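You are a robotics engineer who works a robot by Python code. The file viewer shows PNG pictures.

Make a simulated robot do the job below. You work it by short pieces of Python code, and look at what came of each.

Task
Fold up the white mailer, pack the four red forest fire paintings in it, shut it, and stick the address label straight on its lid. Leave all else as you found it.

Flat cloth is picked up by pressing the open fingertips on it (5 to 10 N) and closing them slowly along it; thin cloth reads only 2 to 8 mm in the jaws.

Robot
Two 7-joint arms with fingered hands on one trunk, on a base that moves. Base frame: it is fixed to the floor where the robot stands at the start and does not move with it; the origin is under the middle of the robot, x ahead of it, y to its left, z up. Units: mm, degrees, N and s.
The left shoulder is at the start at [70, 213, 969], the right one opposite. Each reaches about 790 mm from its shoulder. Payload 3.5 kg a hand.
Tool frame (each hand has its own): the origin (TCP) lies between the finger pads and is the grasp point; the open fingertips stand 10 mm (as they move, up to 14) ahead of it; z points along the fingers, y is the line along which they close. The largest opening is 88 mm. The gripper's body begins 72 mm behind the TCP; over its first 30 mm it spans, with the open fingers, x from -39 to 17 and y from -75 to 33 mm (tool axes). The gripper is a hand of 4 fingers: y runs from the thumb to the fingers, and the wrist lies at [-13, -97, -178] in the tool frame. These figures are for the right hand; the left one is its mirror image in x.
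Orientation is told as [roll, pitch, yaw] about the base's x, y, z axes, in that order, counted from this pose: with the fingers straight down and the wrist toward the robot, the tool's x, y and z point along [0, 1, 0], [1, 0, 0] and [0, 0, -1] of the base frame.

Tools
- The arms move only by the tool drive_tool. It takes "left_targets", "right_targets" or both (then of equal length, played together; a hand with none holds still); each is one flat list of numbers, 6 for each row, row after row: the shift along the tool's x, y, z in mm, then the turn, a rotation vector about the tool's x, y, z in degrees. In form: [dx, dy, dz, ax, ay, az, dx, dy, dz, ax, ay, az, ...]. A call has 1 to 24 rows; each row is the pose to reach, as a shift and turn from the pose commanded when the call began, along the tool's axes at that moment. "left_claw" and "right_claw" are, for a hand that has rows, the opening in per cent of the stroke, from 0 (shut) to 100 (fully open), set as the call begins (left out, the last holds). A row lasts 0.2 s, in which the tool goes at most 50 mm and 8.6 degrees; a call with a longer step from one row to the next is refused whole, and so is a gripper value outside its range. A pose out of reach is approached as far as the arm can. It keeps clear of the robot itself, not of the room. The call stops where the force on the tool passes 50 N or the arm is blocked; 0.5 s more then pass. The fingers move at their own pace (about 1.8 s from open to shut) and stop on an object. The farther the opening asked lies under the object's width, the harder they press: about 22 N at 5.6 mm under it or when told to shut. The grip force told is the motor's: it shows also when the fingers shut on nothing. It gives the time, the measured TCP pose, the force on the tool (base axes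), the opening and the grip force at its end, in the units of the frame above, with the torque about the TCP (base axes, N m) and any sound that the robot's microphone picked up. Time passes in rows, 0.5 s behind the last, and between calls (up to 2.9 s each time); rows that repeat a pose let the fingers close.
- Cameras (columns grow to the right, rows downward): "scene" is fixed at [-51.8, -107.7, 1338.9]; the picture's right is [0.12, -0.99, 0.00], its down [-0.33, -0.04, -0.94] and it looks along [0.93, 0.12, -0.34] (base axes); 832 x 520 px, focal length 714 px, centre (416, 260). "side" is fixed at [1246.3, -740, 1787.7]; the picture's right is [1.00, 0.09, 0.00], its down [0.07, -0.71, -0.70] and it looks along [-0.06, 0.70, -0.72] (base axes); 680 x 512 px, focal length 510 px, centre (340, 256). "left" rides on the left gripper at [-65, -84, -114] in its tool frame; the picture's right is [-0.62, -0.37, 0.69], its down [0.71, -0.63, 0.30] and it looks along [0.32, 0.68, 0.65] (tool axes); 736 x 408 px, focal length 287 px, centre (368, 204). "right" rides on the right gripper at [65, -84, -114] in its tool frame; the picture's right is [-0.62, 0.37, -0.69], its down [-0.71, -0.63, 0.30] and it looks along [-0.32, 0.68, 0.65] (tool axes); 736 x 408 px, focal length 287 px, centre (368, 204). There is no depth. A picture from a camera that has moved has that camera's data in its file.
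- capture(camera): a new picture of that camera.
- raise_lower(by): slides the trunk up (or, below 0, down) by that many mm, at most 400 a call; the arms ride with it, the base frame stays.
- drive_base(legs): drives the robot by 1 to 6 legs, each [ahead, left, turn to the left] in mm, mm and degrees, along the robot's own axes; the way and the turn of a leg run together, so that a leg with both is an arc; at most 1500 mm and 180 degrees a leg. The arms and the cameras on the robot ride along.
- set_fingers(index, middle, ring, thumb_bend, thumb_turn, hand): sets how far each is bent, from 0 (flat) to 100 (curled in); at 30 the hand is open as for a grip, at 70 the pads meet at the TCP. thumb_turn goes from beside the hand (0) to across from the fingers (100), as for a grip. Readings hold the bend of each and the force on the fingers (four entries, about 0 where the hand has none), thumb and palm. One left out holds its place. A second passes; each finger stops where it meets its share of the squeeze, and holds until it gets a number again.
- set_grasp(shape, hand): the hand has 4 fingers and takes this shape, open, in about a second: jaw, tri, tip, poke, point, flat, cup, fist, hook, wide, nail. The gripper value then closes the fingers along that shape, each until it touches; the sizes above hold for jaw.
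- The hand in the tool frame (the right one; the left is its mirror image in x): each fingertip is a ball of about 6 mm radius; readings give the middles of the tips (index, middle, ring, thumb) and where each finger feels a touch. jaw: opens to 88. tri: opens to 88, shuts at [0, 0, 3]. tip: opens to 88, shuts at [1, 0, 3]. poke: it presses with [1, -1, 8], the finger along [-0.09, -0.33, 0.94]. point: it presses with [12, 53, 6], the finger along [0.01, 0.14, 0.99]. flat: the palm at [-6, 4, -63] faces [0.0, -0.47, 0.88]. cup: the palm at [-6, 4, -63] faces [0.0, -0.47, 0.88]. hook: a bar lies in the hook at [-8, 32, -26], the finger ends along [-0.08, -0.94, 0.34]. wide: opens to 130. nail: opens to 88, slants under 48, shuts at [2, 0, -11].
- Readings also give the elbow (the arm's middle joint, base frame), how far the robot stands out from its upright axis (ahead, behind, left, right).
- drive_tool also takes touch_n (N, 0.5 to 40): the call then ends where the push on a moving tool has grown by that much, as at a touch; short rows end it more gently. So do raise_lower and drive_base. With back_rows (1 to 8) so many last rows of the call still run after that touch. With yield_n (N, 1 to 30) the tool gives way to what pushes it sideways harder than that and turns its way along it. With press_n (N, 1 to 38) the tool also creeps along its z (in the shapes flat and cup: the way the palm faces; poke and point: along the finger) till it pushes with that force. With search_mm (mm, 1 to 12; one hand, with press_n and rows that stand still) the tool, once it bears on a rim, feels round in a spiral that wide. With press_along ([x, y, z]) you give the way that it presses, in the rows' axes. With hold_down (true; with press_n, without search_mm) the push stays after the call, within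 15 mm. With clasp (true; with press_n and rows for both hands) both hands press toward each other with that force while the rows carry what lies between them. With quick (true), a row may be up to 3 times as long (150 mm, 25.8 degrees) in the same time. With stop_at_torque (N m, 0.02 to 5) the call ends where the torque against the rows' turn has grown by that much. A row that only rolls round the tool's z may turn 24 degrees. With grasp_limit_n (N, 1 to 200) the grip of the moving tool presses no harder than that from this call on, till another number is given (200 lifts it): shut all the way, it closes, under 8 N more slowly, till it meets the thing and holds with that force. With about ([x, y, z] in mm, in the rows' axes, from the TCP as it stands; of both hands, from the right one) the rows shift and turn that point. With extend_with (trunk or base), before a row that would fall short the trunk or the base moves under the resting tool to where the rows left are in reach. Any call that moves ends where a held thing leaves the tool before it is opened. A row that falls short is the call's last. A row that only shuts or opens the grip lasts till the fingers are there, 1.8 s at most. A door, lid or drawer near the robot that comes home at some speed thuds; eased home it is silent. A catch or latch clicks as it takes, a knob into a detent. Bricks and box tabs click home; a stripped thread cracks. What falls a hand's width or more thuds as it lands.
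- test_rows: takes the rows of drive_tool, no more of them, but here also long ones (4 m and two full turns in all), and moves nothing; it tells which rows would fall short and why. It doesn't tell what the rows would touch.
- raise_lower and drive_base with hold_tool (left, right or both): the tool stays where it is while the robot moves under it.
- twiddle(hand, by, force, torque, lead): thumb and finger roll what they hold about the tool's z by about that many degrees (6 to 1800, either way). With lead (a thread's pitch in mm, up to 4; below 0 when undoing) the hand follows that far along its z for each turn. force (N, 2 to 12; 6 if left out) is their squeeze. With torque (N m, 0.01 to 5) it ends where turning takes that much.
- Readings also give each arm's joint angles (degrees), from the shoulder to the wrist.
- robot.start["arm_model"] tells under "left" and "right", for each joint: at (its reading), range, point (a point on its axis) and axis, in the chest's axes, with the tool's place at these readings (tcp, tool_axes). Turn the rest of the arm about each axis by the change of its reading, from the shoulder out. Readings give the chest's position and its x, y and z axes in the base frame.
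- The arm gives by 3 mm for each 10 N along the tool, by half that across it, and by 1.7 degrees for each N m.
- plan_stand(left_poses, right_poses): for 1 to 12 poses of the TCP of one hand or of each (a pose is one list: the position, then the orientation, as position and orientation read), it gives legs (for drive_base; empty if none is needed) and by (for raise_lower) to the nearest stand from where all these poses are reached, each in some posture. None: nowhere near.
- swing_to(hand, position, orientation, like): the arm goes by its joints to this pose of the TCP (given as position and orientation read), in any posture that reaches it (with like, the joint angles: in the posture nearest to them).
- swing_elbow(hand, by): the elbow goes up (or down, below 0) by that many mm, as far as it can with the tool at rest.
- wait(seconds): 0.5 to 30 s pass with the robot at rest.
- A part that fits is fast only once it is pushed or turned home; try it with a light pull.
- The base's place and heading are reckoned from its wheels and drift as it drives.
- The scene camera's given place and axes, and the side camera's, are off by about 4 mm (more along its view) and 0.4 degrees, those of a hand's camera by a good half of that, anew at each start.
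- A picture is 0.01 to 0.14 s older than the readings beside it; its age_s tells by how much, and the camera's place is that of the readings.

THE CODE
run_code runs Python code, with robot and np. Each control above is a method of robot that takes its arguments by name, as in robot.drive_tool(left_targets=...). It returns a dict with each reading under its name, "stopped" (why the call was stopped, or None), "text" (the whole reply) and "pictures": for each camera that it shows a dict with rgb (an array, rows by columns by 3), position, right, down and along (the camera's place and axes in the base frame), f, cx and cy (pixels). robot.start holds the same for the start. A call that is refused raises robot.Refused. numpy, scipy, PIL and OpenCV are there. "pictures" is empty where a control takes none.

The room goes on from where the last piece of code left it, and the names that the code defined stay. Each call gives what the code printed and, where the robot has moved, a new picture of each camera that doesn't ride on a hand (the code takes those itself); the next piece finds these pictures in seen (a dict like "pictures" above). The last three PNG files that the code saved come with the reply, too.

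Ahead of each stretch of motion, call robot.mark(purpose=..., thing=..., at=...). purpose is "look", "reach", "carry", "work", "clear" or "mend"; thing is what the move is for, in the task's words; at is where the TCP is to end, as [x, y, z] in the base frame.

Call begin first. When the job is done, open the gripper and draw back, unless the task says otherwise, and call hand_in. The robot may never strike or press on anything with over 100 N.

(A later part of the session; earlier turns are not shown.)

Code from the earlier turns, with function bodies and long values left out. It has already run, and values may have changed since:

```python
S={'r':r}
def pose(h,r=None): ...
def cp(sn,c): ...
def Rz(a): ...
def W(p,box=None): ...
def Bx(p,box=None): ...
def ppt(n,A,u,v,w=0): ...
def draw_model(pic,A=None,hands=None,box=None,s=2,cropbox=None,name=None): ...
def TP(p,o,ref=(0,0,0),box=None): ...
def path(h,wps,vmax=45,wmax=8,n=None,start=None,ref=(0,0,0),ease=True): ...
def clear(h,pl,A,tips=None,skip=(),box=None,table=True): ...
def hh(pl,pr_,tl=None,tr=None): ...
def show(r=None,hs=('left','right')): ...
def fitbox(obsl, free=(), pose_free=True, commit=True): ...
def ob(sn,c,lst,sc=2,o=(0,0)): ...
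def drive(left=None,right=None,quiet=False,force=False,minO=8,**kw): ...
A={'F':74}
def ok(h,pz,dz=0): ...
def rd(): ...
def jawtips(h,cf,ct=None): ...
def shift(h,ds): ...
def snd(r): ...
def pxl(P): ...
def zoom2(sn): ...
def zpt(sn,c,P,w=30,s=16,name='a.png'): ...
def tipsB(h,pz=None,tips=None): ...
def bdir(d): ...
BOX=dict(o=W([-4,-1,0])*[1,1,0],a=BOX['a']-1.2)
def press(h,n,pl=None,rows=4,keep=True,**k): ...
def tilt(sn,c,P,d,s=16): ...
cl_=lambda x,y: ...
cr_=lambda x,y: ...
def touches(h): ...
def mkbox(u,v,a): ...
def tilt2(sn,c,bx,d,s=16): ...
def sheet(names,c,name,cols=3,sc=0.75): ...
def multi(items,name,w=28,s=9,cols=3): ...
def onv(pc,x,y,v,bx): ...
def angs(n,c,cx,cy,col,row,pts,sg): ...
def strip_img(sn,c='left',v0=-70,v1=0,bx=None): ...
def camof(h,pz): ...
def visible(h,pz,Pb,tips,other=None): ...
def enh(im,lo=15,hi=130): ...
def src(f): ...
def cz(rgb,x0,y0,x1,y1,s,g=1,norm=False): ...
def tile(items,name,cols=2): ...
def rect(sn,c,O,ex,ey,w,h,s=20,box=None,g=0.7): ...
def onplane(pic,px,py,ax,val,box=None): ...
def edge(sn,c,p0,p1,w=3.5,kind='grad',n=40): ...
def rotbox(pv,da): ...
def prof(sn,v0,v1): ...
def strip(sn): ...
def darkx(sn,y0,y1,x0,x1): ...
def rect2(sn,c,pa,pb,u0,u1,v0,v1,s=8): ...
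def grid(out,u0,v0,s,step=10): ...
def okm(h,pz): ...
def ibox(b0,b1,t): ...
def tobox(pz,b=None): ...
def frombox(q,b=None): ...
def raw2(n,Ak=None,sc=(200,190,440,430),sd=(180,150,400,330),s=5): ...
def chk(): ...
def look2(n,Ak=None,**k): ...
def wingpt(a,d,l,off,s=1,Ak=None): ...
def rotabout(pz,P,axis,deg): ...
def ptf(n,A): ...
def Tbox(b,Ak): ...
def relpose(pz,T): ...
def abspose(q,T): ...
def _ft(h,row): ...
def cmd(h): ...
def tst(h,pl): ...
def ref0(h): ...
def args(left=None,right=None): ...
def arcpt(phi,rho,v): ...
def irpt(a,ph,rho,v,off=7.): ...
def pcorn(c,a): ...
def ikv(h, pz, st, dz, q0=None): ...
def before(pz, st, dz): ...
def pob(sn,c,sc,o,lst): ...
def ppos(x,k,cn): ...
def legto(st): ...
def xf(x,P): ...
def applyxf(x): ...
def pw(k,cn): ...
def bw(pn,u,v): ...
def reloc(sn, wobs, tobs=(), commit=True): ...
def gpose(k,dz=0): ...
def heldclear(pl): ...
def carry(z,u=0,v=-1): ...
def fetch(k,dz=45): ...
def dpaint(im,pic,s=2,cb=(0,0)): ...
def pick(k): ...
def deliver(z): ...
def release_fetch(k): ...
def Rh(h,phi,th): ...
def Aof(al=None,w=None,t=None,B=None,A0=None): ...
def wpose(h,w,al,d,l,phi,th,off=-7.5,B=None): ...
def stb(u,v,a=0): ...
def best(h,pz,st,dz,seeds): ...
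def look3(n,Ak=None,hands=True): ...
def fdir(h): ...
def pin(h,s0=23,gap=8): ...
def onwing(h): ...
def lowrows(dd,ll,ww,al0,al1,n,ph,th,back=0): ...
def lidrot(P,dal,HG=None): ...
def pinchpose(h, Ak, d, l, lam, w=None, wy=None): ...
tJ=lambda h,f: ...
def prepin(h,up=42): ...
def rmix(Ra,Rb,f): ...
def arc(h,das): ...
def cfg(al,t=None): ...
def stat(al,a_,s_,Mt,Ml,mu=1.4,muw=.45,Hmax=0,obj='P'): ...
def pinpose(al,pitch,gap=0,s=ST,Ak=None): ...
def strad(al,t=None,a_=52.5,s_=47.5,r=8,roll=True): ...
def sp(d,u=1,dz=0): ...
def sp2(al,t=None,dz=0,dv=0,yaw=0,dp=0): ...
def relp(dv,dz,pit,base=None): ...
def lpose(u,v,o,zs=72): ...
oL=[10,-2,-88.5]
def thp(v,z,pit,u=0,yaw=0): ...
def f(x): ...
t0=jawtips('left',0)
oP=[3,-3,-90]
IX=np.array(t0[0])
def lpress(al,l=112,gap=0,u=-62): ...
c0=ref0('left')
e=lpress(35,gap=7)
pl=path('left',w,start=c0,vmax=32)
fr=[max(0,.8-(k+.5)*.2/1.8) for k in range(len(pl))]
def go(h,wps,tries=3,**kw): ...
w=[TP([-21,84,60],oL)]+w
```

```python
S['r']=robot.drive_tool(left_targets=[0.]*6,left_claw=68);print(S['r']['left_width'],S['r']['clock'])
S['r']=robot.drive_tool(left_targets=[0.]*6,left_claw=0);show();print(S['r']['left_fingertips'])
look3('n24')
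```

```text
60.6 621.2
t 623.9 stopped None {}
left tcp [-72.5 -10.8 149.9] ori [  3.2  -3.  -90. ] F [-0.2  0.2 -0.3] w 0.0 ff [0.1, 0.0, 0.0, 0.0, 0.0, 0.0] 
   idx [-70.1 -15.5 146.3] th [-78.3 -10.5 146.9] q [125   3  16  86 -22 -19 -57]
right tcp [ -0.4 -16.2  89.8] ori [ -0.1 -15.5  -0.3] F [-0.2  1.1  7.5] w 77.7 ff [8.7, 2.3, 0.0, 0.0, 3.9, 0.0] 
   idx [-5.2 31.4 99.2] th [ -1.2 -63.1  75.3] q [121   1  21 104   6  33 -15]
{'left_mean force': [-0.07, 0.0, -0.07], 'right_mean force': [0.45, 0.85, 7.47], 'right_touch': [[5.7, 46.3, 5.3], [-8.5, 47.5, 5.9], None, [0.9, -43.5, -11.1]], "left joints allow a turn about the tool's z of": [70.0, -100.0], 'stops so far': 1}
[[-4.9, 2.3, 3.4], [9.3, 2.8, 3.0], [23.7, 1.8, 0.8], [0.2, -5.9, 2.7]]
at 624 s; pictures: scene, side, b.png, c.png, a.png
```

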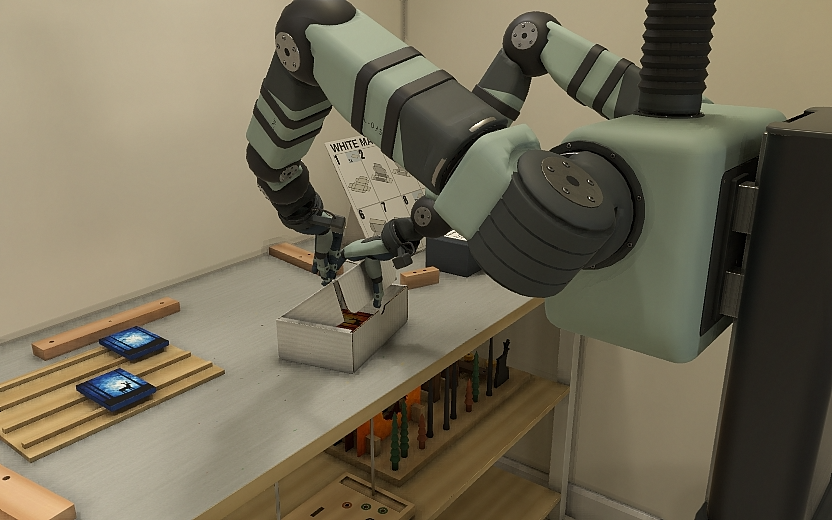

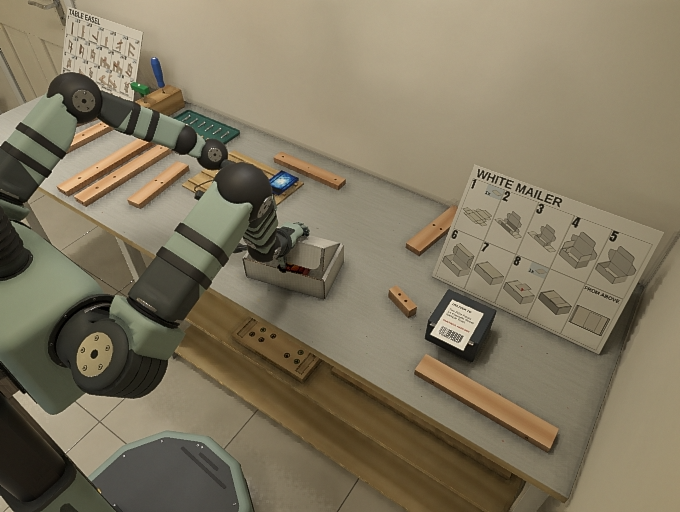

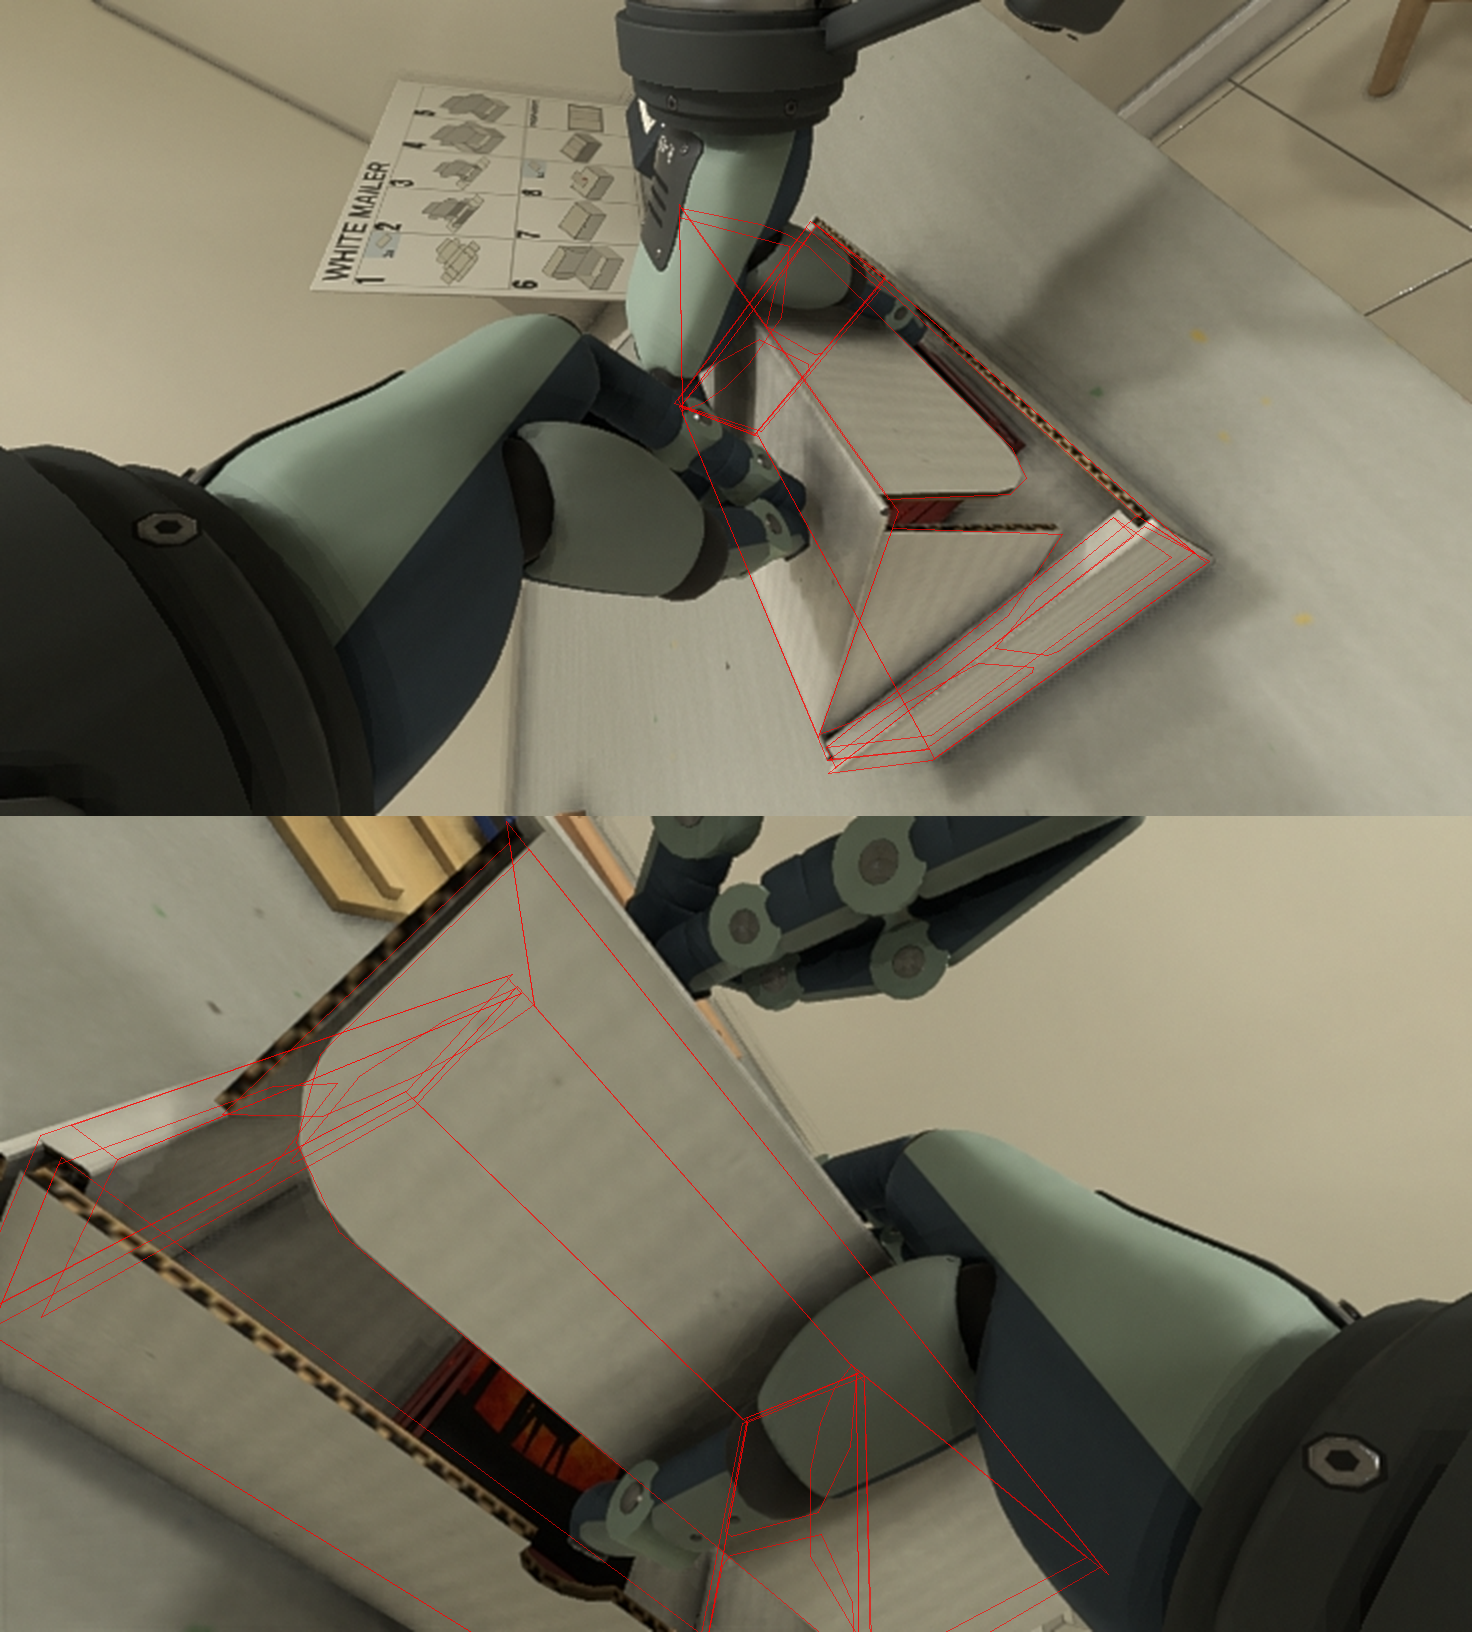

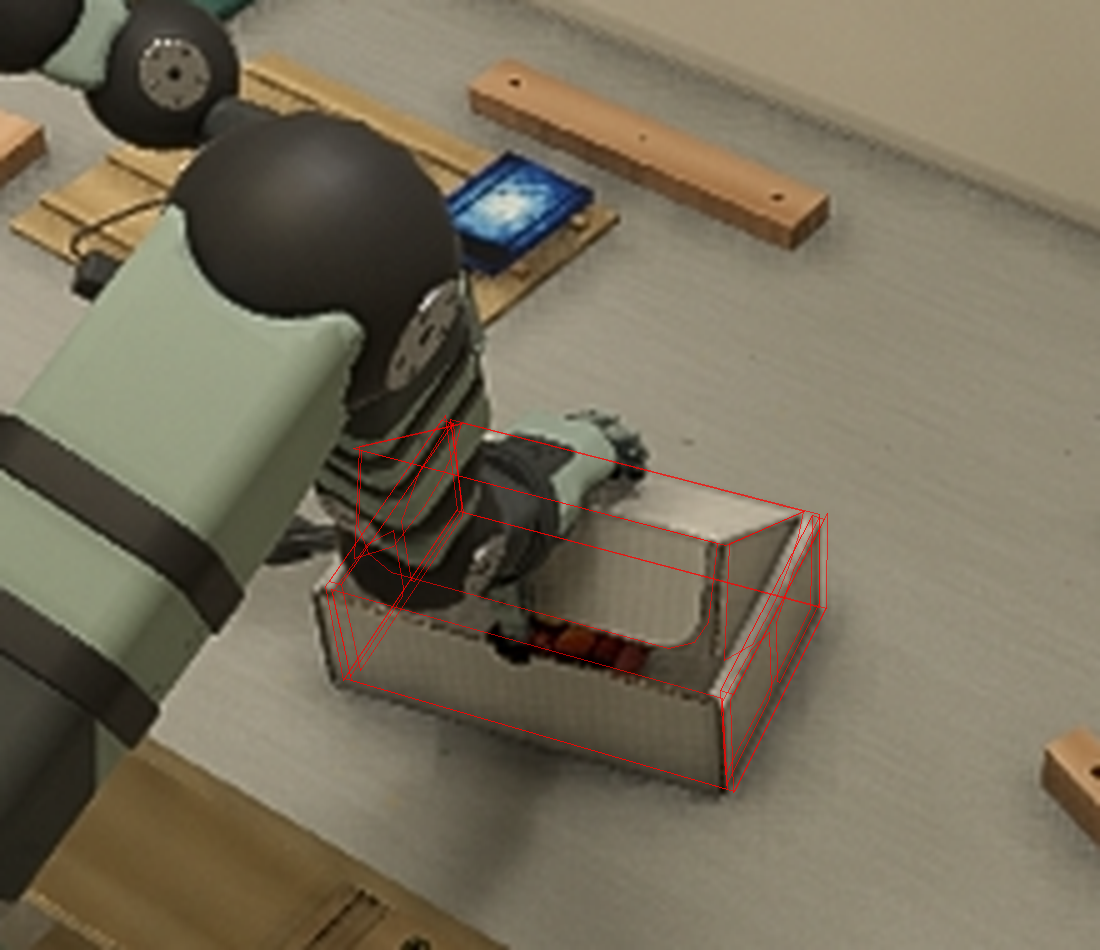

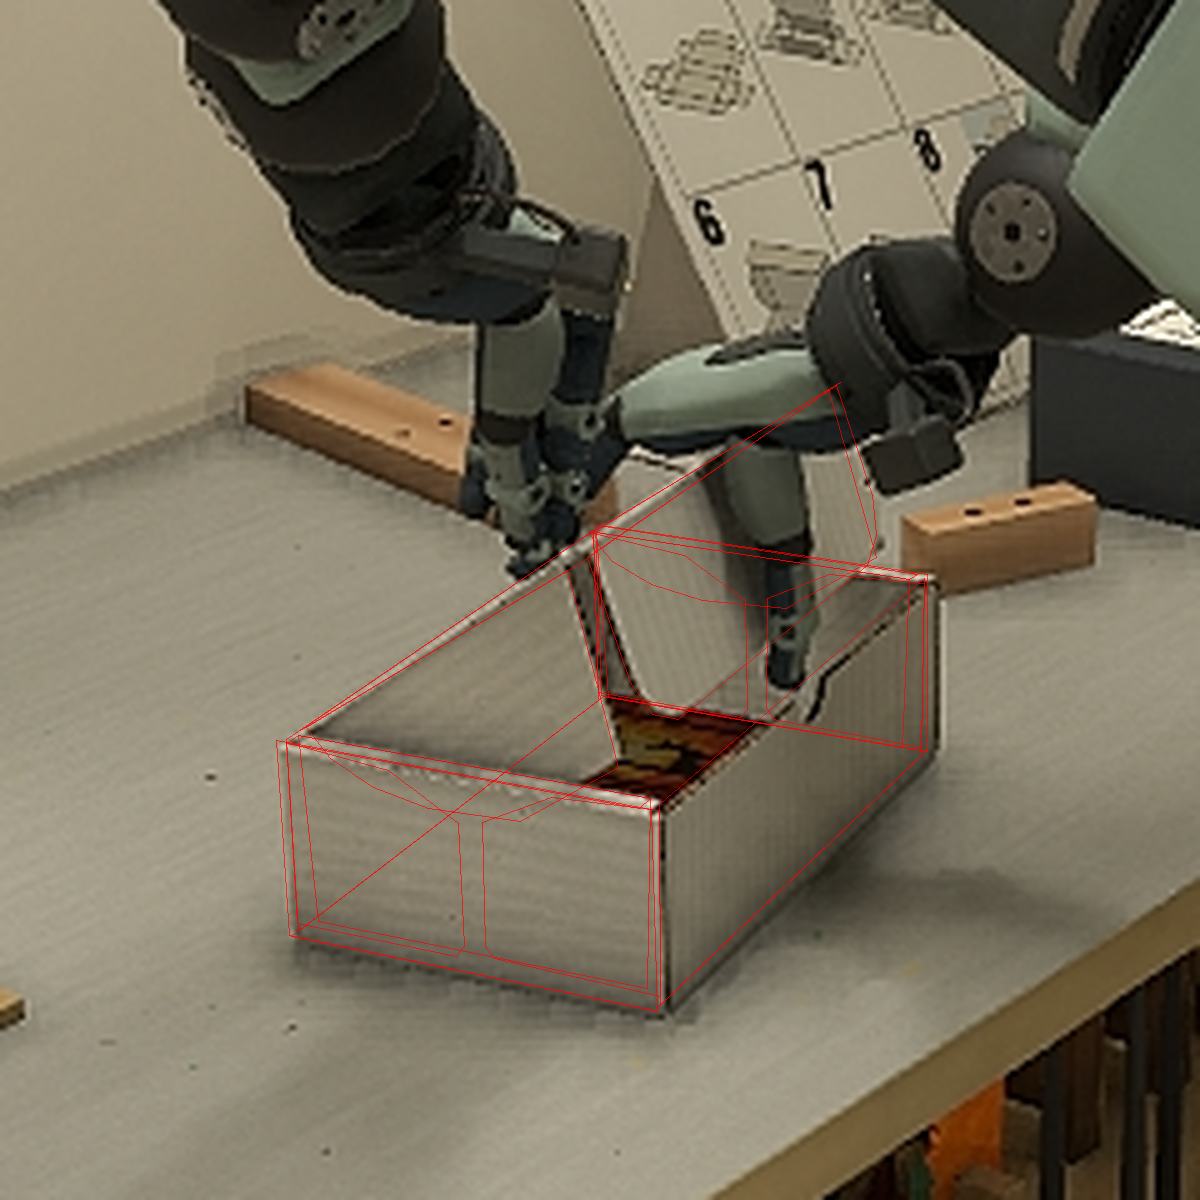

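```python
IX=np.array([-5,3,3.2])
als=[36.5,34.5,32.5,30,27.5,25,22.5,20.5,19.5]
pl=[lpress(a,u=-62) for a in als]
rw=((-66.5,71,-14),(-66.5,71,-14.5),(-66,71.5,-16),(-65,72,-18.5),(-64.5,72.5,-21),(-64.5,73,-23.5),(-65,73,-25.5),(-66,73,-27),(-67,73,-27.5))
pr_=[thp(v,z,p,u=-1,yaw=-.3) for v,z,p in rw]
print(min(hh(pl,pr_)))
robot.mark(purpose='work',thing='lid of the mailer',at=pl[-1][0].tolist())
drive(left=pl,right=pr_);print(S['r']['right_fingertips'])
A.update(Aof(20,t=102,B=90));look3('n25')
```

```text
(23, 'idx', 'palm')
t 626.6 stopped None {}
left tcp [-65.4 -34.5 117.4] ori [  2.6  -3.1 -89.9] F [0.2 0.5 2. ] w 0.0 ff [0.0, 0.0, 0.1, 0.0, 0.0, 0.0] 
   idx [-67.3 -39.4 115.1] th [-64.1 -32.  117.3] q [122   1  16  89 -22 -13 -58]
right tcp [ -2.  -23.6  97. ] ori [  0.1 -27.5  -0.4] F [0.  0.3 0.2] w 82.7 ff [0.0, 0.0, 0.0, 0.0, 0.0, 0.0] 
   idx [ -6.7  21.4 118. ] th [ -2.8 -66.4  73.1] q [119   1  17 110  -4  52 -21]
{"left joints allow a turn about the tool's z of": [80.0, -100.0], "right joints allow a turn about the tool's z of": [100.0, -190.0], 'stops so far': 1}
[[5.0, 49.6, 2.1], [-9.2, 49.6, 3.7], [-23.1, 51.3, -0.1], [0.5, -49.0, 1.4]]
at 627 s; pictures: scene, side, b.png, c.png, a.png
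```

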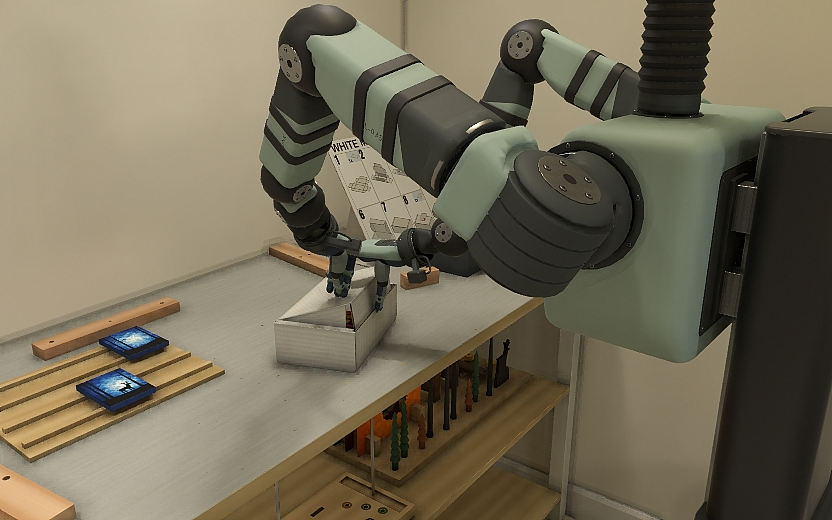

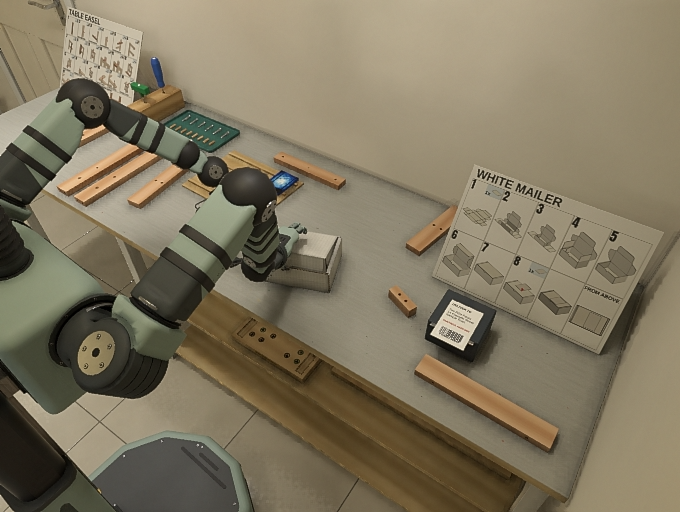

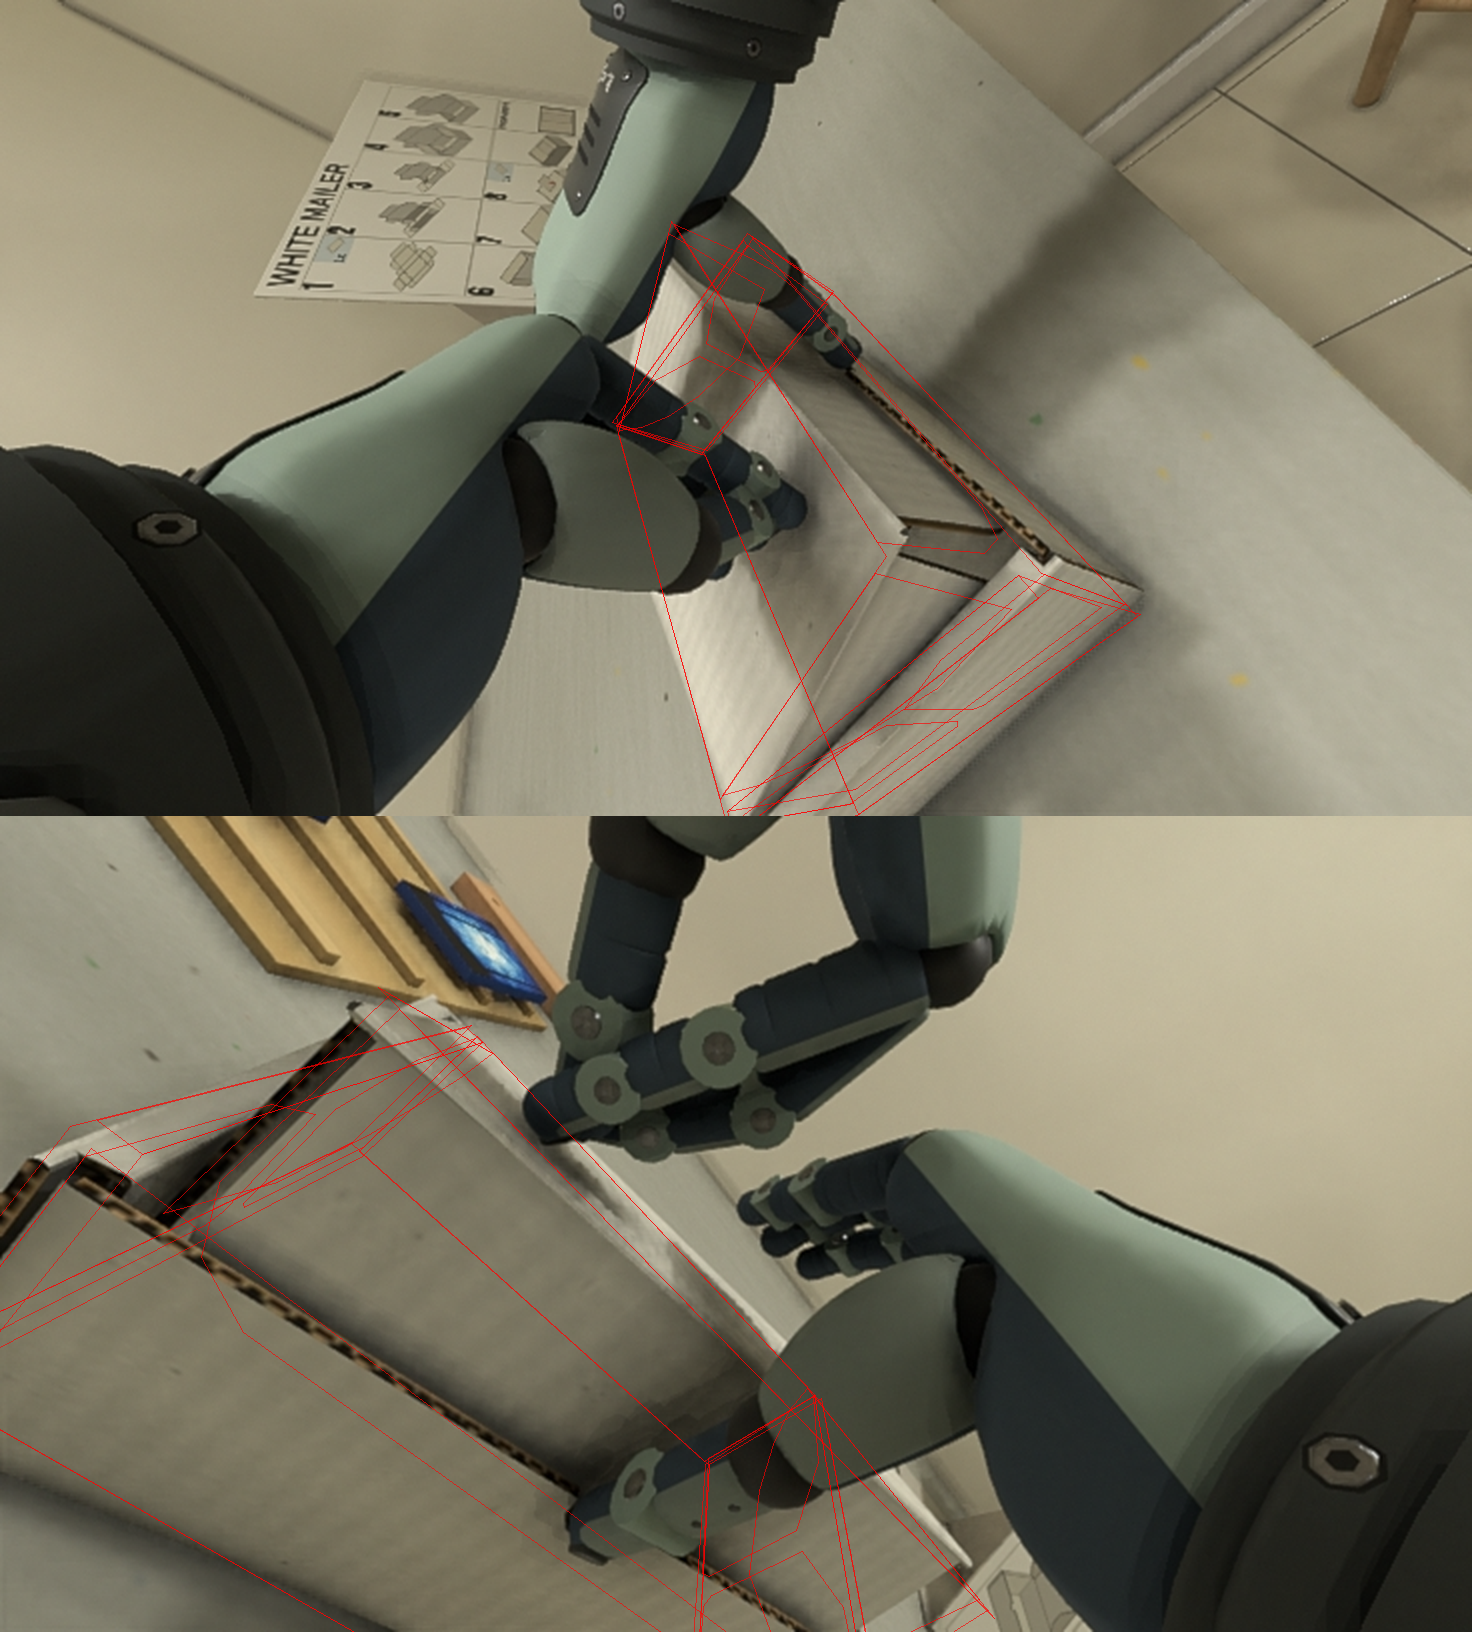

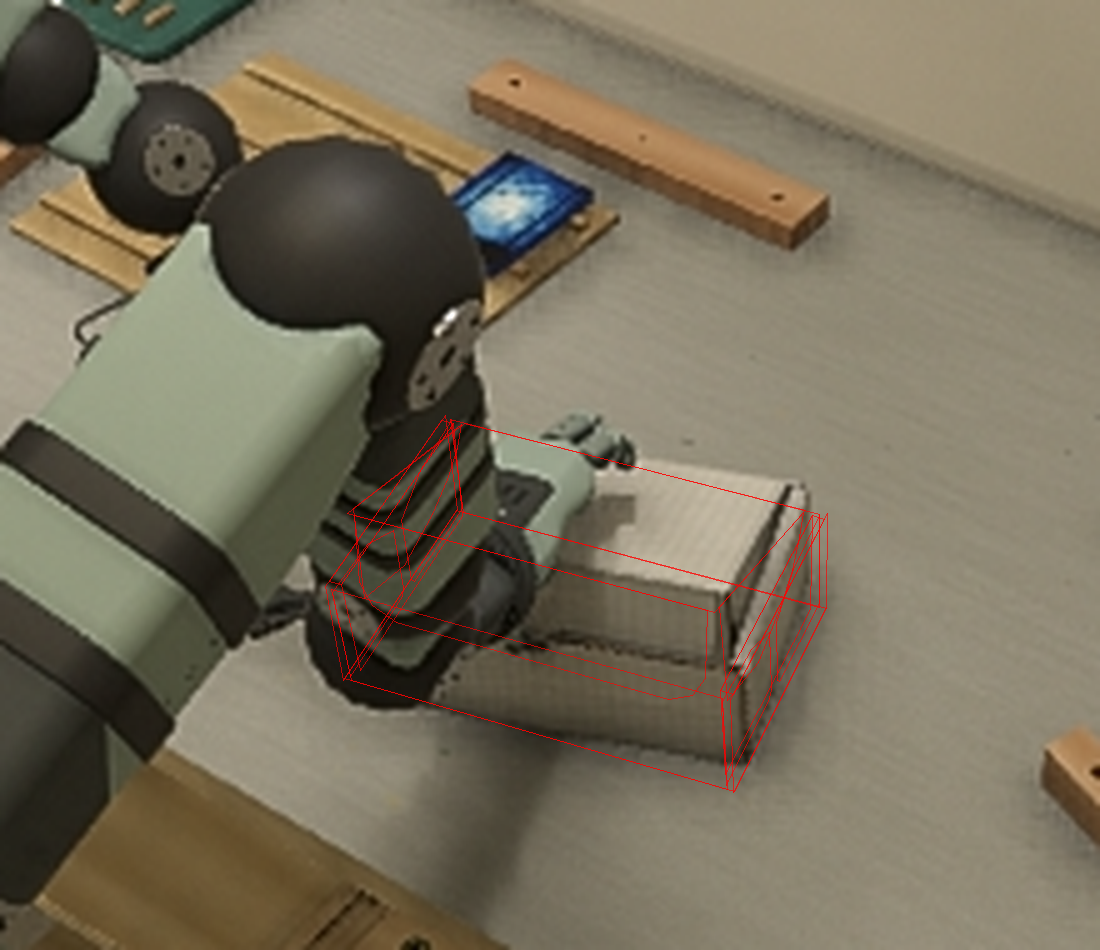

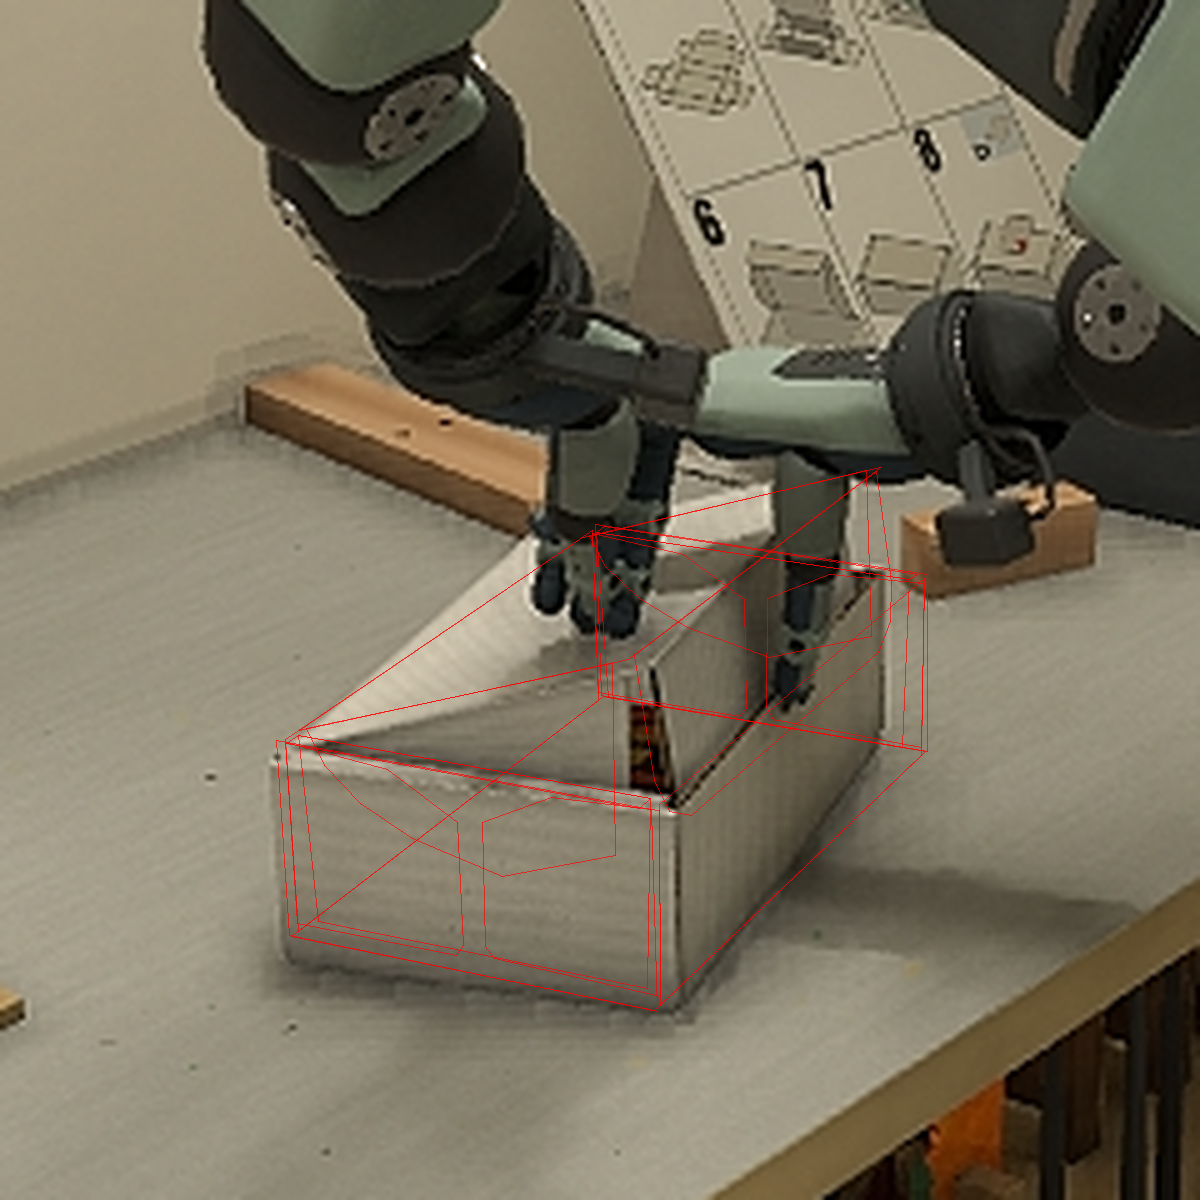

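```python
o_=ob('n25','scene',[('base',-109,-67,682,1018),('base',109,-67,884,738),('base',-109,67,284,958),('lid',-97,266,650,668),('lid',-97,136,290,745),('F',-105,-137,686,808)],5,(220,170))
o_+=ob('n25','side',[('base',109,-67,746,765),('lid',97,266,730,592),('lid',97,136,786,482),('base',109,67,808,582)],5,(180,140))
o_+=ob('n25','right',[('lid',-97,266,350,1006-816),('lid',97,266,972,1566-816),('F',-105,-137,76,1180-816)])
o_+=ob('n25','left',[('base',-109,-67,1142,590),('lid',-97,266,907,536),('F',-105,-137,1048,552)])
fitbox(o_,free=('B','lid','F'))
alc=180-A['B']-A['lid'];print(alc,ppt('lid',A,0,136),ppt('lid',A,0,266),ppt('F',A,0,-137));show();print(S['r']['left_fingertips'])
draw_model(cp('n25','scene'),A,s=5,cropbox=(220,170,460,410),name='a.png')
```

```text
box in BOX0 [-58.9  67.2   0. ] 16.61 {'B': np.float64(90.1), 'lid': np.float64(70.2), 'F': np.float64(89.1)} res [-0.6 -2.  -0.   0.3  1.6 -0.9 -0.1 -0.4  1.5  1.1 -1.6 -0.9  0.8  0.2 -0.4  0.3  1.   1.1  1.1 -0.3  2.2  0.6 -1.7 -0.3 -0.3 -2.2  2.9  2.2  0.2
 -1.7  0.4 -0.4]
19.690927194906138 [ 0.  66.8 70. ] [  0.  -55.6 113.8] [  0.  -68.1  71. ]
t 626.6 stopped None {}
left tcp [-64.2 -32.2 117.4] ori [  2.6  -3.1 -96.3] F [0.2 0.5 2. ] w 0.0 ff [0.0, 0.0, 0.1, 0.0, 0.0, 0.0] 
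   idx [-66.7 -36.9 115.1] th [-62.6 -29.8 117.3] q [122   1  16  89 -22 -13 -58]
right tcp [  0.1 -28.5  97. ] ori [  0.1 -27.5  -6.8] F [0.  0.3 0.2] w 82.7 ff [0.0, 0.0, 0.0, 0.0, 0.0, 0.0] 
   idx [  0.4  16.8 118. ] th [ -5.5 -70.9  73.1] q [119   1  17 110  -4  52 -21]
{"left joints allow a turn about the tool's z of": [80.0, -100.0], "right joints allow a turn about the tool's z of": [100.0, -190.0], 'stops so far': 1}
[[-5.0, -2.1, 1.9], [9.8, 3.8, 3.4], [23.7, 1.8, 0.8], [2.5, 1.3, 0.2]]
at 627 s; pictures: a.png
```

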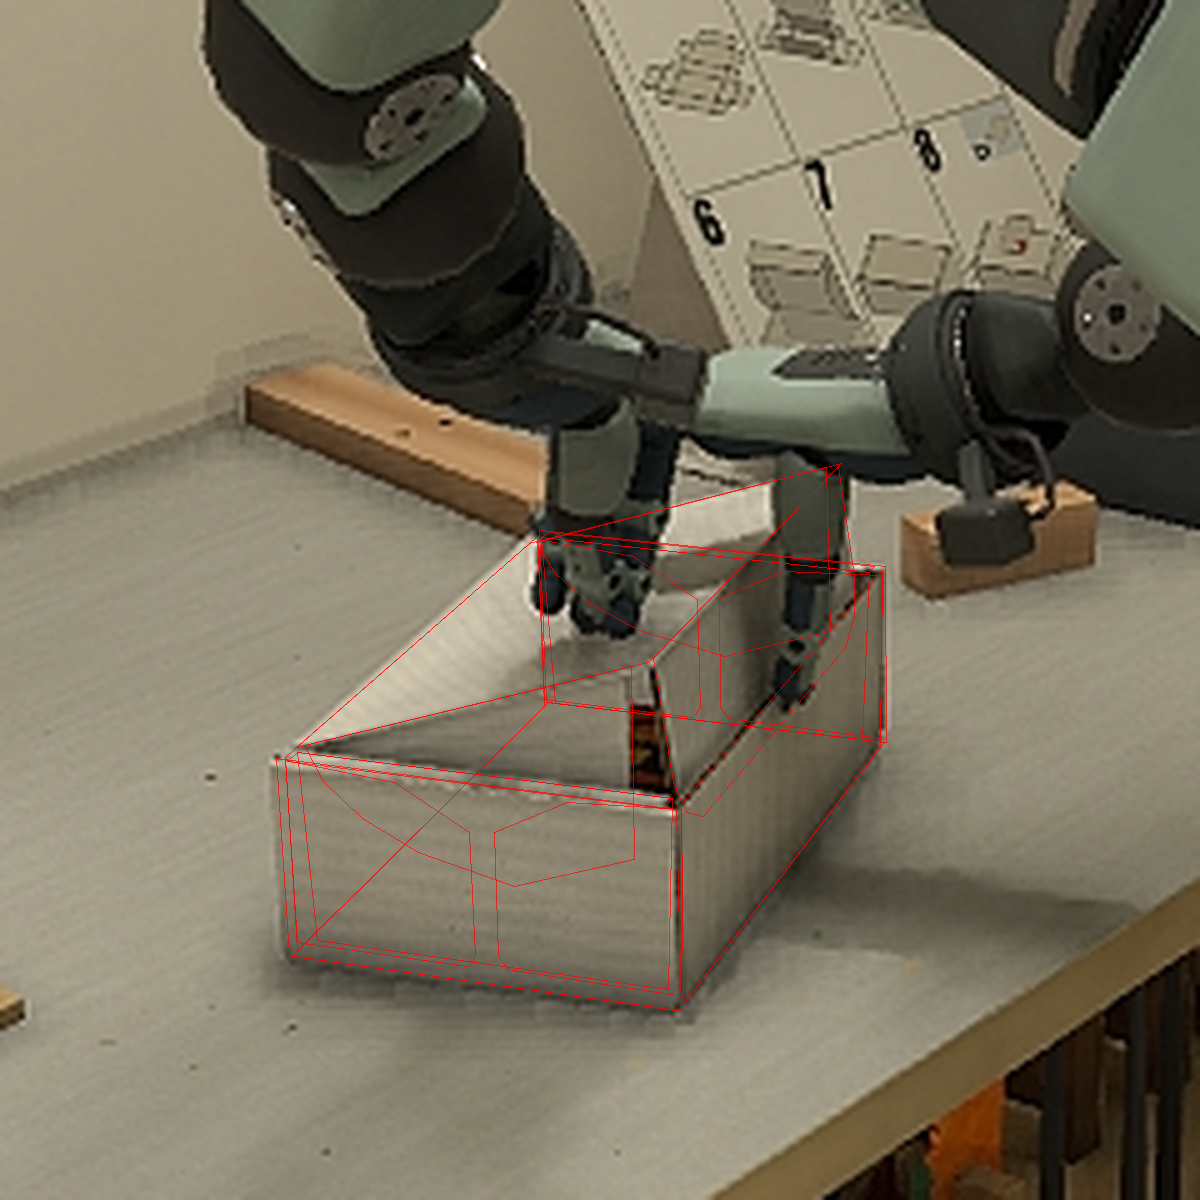

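```python
c0=ref0('left');IXn=np.array(S['r']['left_fingertips'][0]);Pi=Bx(c0[0]+c0[1]@IXn);HG=ppt('lid',A,0,136)
das=[2,5,8,11,14,16.5,18.5,20,21.3]
pl=[(W(lidrot(Pi,-d,HG))-c0[1]@IXn,c0[1]) for d in das];print([lidrot(Pi,-d,HG).round(1) for d in das[-3:]])
r0=ref0('right');pr_=[(r0[0]+Rz(BOX['a'])@np.array(d,float),r0[1]) for d in ((0,-4,2),(1,-8,5),(2,-12,8),(4,-15,12),(6,-18,16),(8,-20,20),(10,-21,23),(11,-22,25),(12,-22,26))]
print(min(hh(pl,pr_)))
robot.mark(purpose='work',thing='lid of the mailer',at=pl[-1][0].tolist())
drive(left=pl,right=pr_,touch_n=12);print(S['r']['text'][:400])
A.update(Aof(0,t=90,B=90));look3('n26')
```

```text
[array([-66.7, -45.8,  79.9]), array([-66.7, -46. ,  76.9]), array([-66.7, -46.2,  74.4])]
(21, 'idx', 'palm')
t 629.0 stopped None {}
left tcp [-63.5 -39.4  78.3] ori [  2.9  -3.4 -96.2] F [-0.5 -0.   4.4] w 0.0 ff [0.0, 0.0, 0.0, 0.0, 0.0, 0.0] 
   idx [-67.2 -43.2  75. ] th [-62.  -38.9  78.9] q [117   0  15  88 -22  -9 -60]
right tcp [ 12.1 -49.7 123.1] ori [  0.3 -27.5  -6.8] F [ 0.2  0.6 -0.4] w 87.8 ff [0.0, 0.0, 0.1, 0.0, 0.1, 0.1] 
   idx [ 12.5  -4.5 144.1] th [  6.9 -93.1  98.6] q [125   3  14 116  -8  53 -24]
{"left joints allow a turn about the tool's z of": [90.0, -110.0], "right joints allow a turn about the tool's z of": [0.0, -160.0], 'stops so far': 1}
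clock: 629.0
left_position: [995.6, 117.7, 878.5]
left_orientation: [2.9, -3.4, -17.6]
left_contact_force: [-0.5, 0.1, 4.4]
left_torque: [0.04, -0.04, 0.03]
left_width: 0.0
left_gripper_force: 22.1
left_shape: jaw
left_bend: [72.0, 70.0, 71.0, 71.0, 100.0]
left_finger forces: [0.0, 0.0, 0.0, 0.0, 0.0, 0.0]
left_fingertips: [[-4.3, -3.4, 2.8], [5.2, 4.3, 4.4], [23.7, 1.8, 0.8], [0.7, 1.5, -0.5]]
le
at 629 s; pictures: scene, side, b.png, c.png, a.png
```

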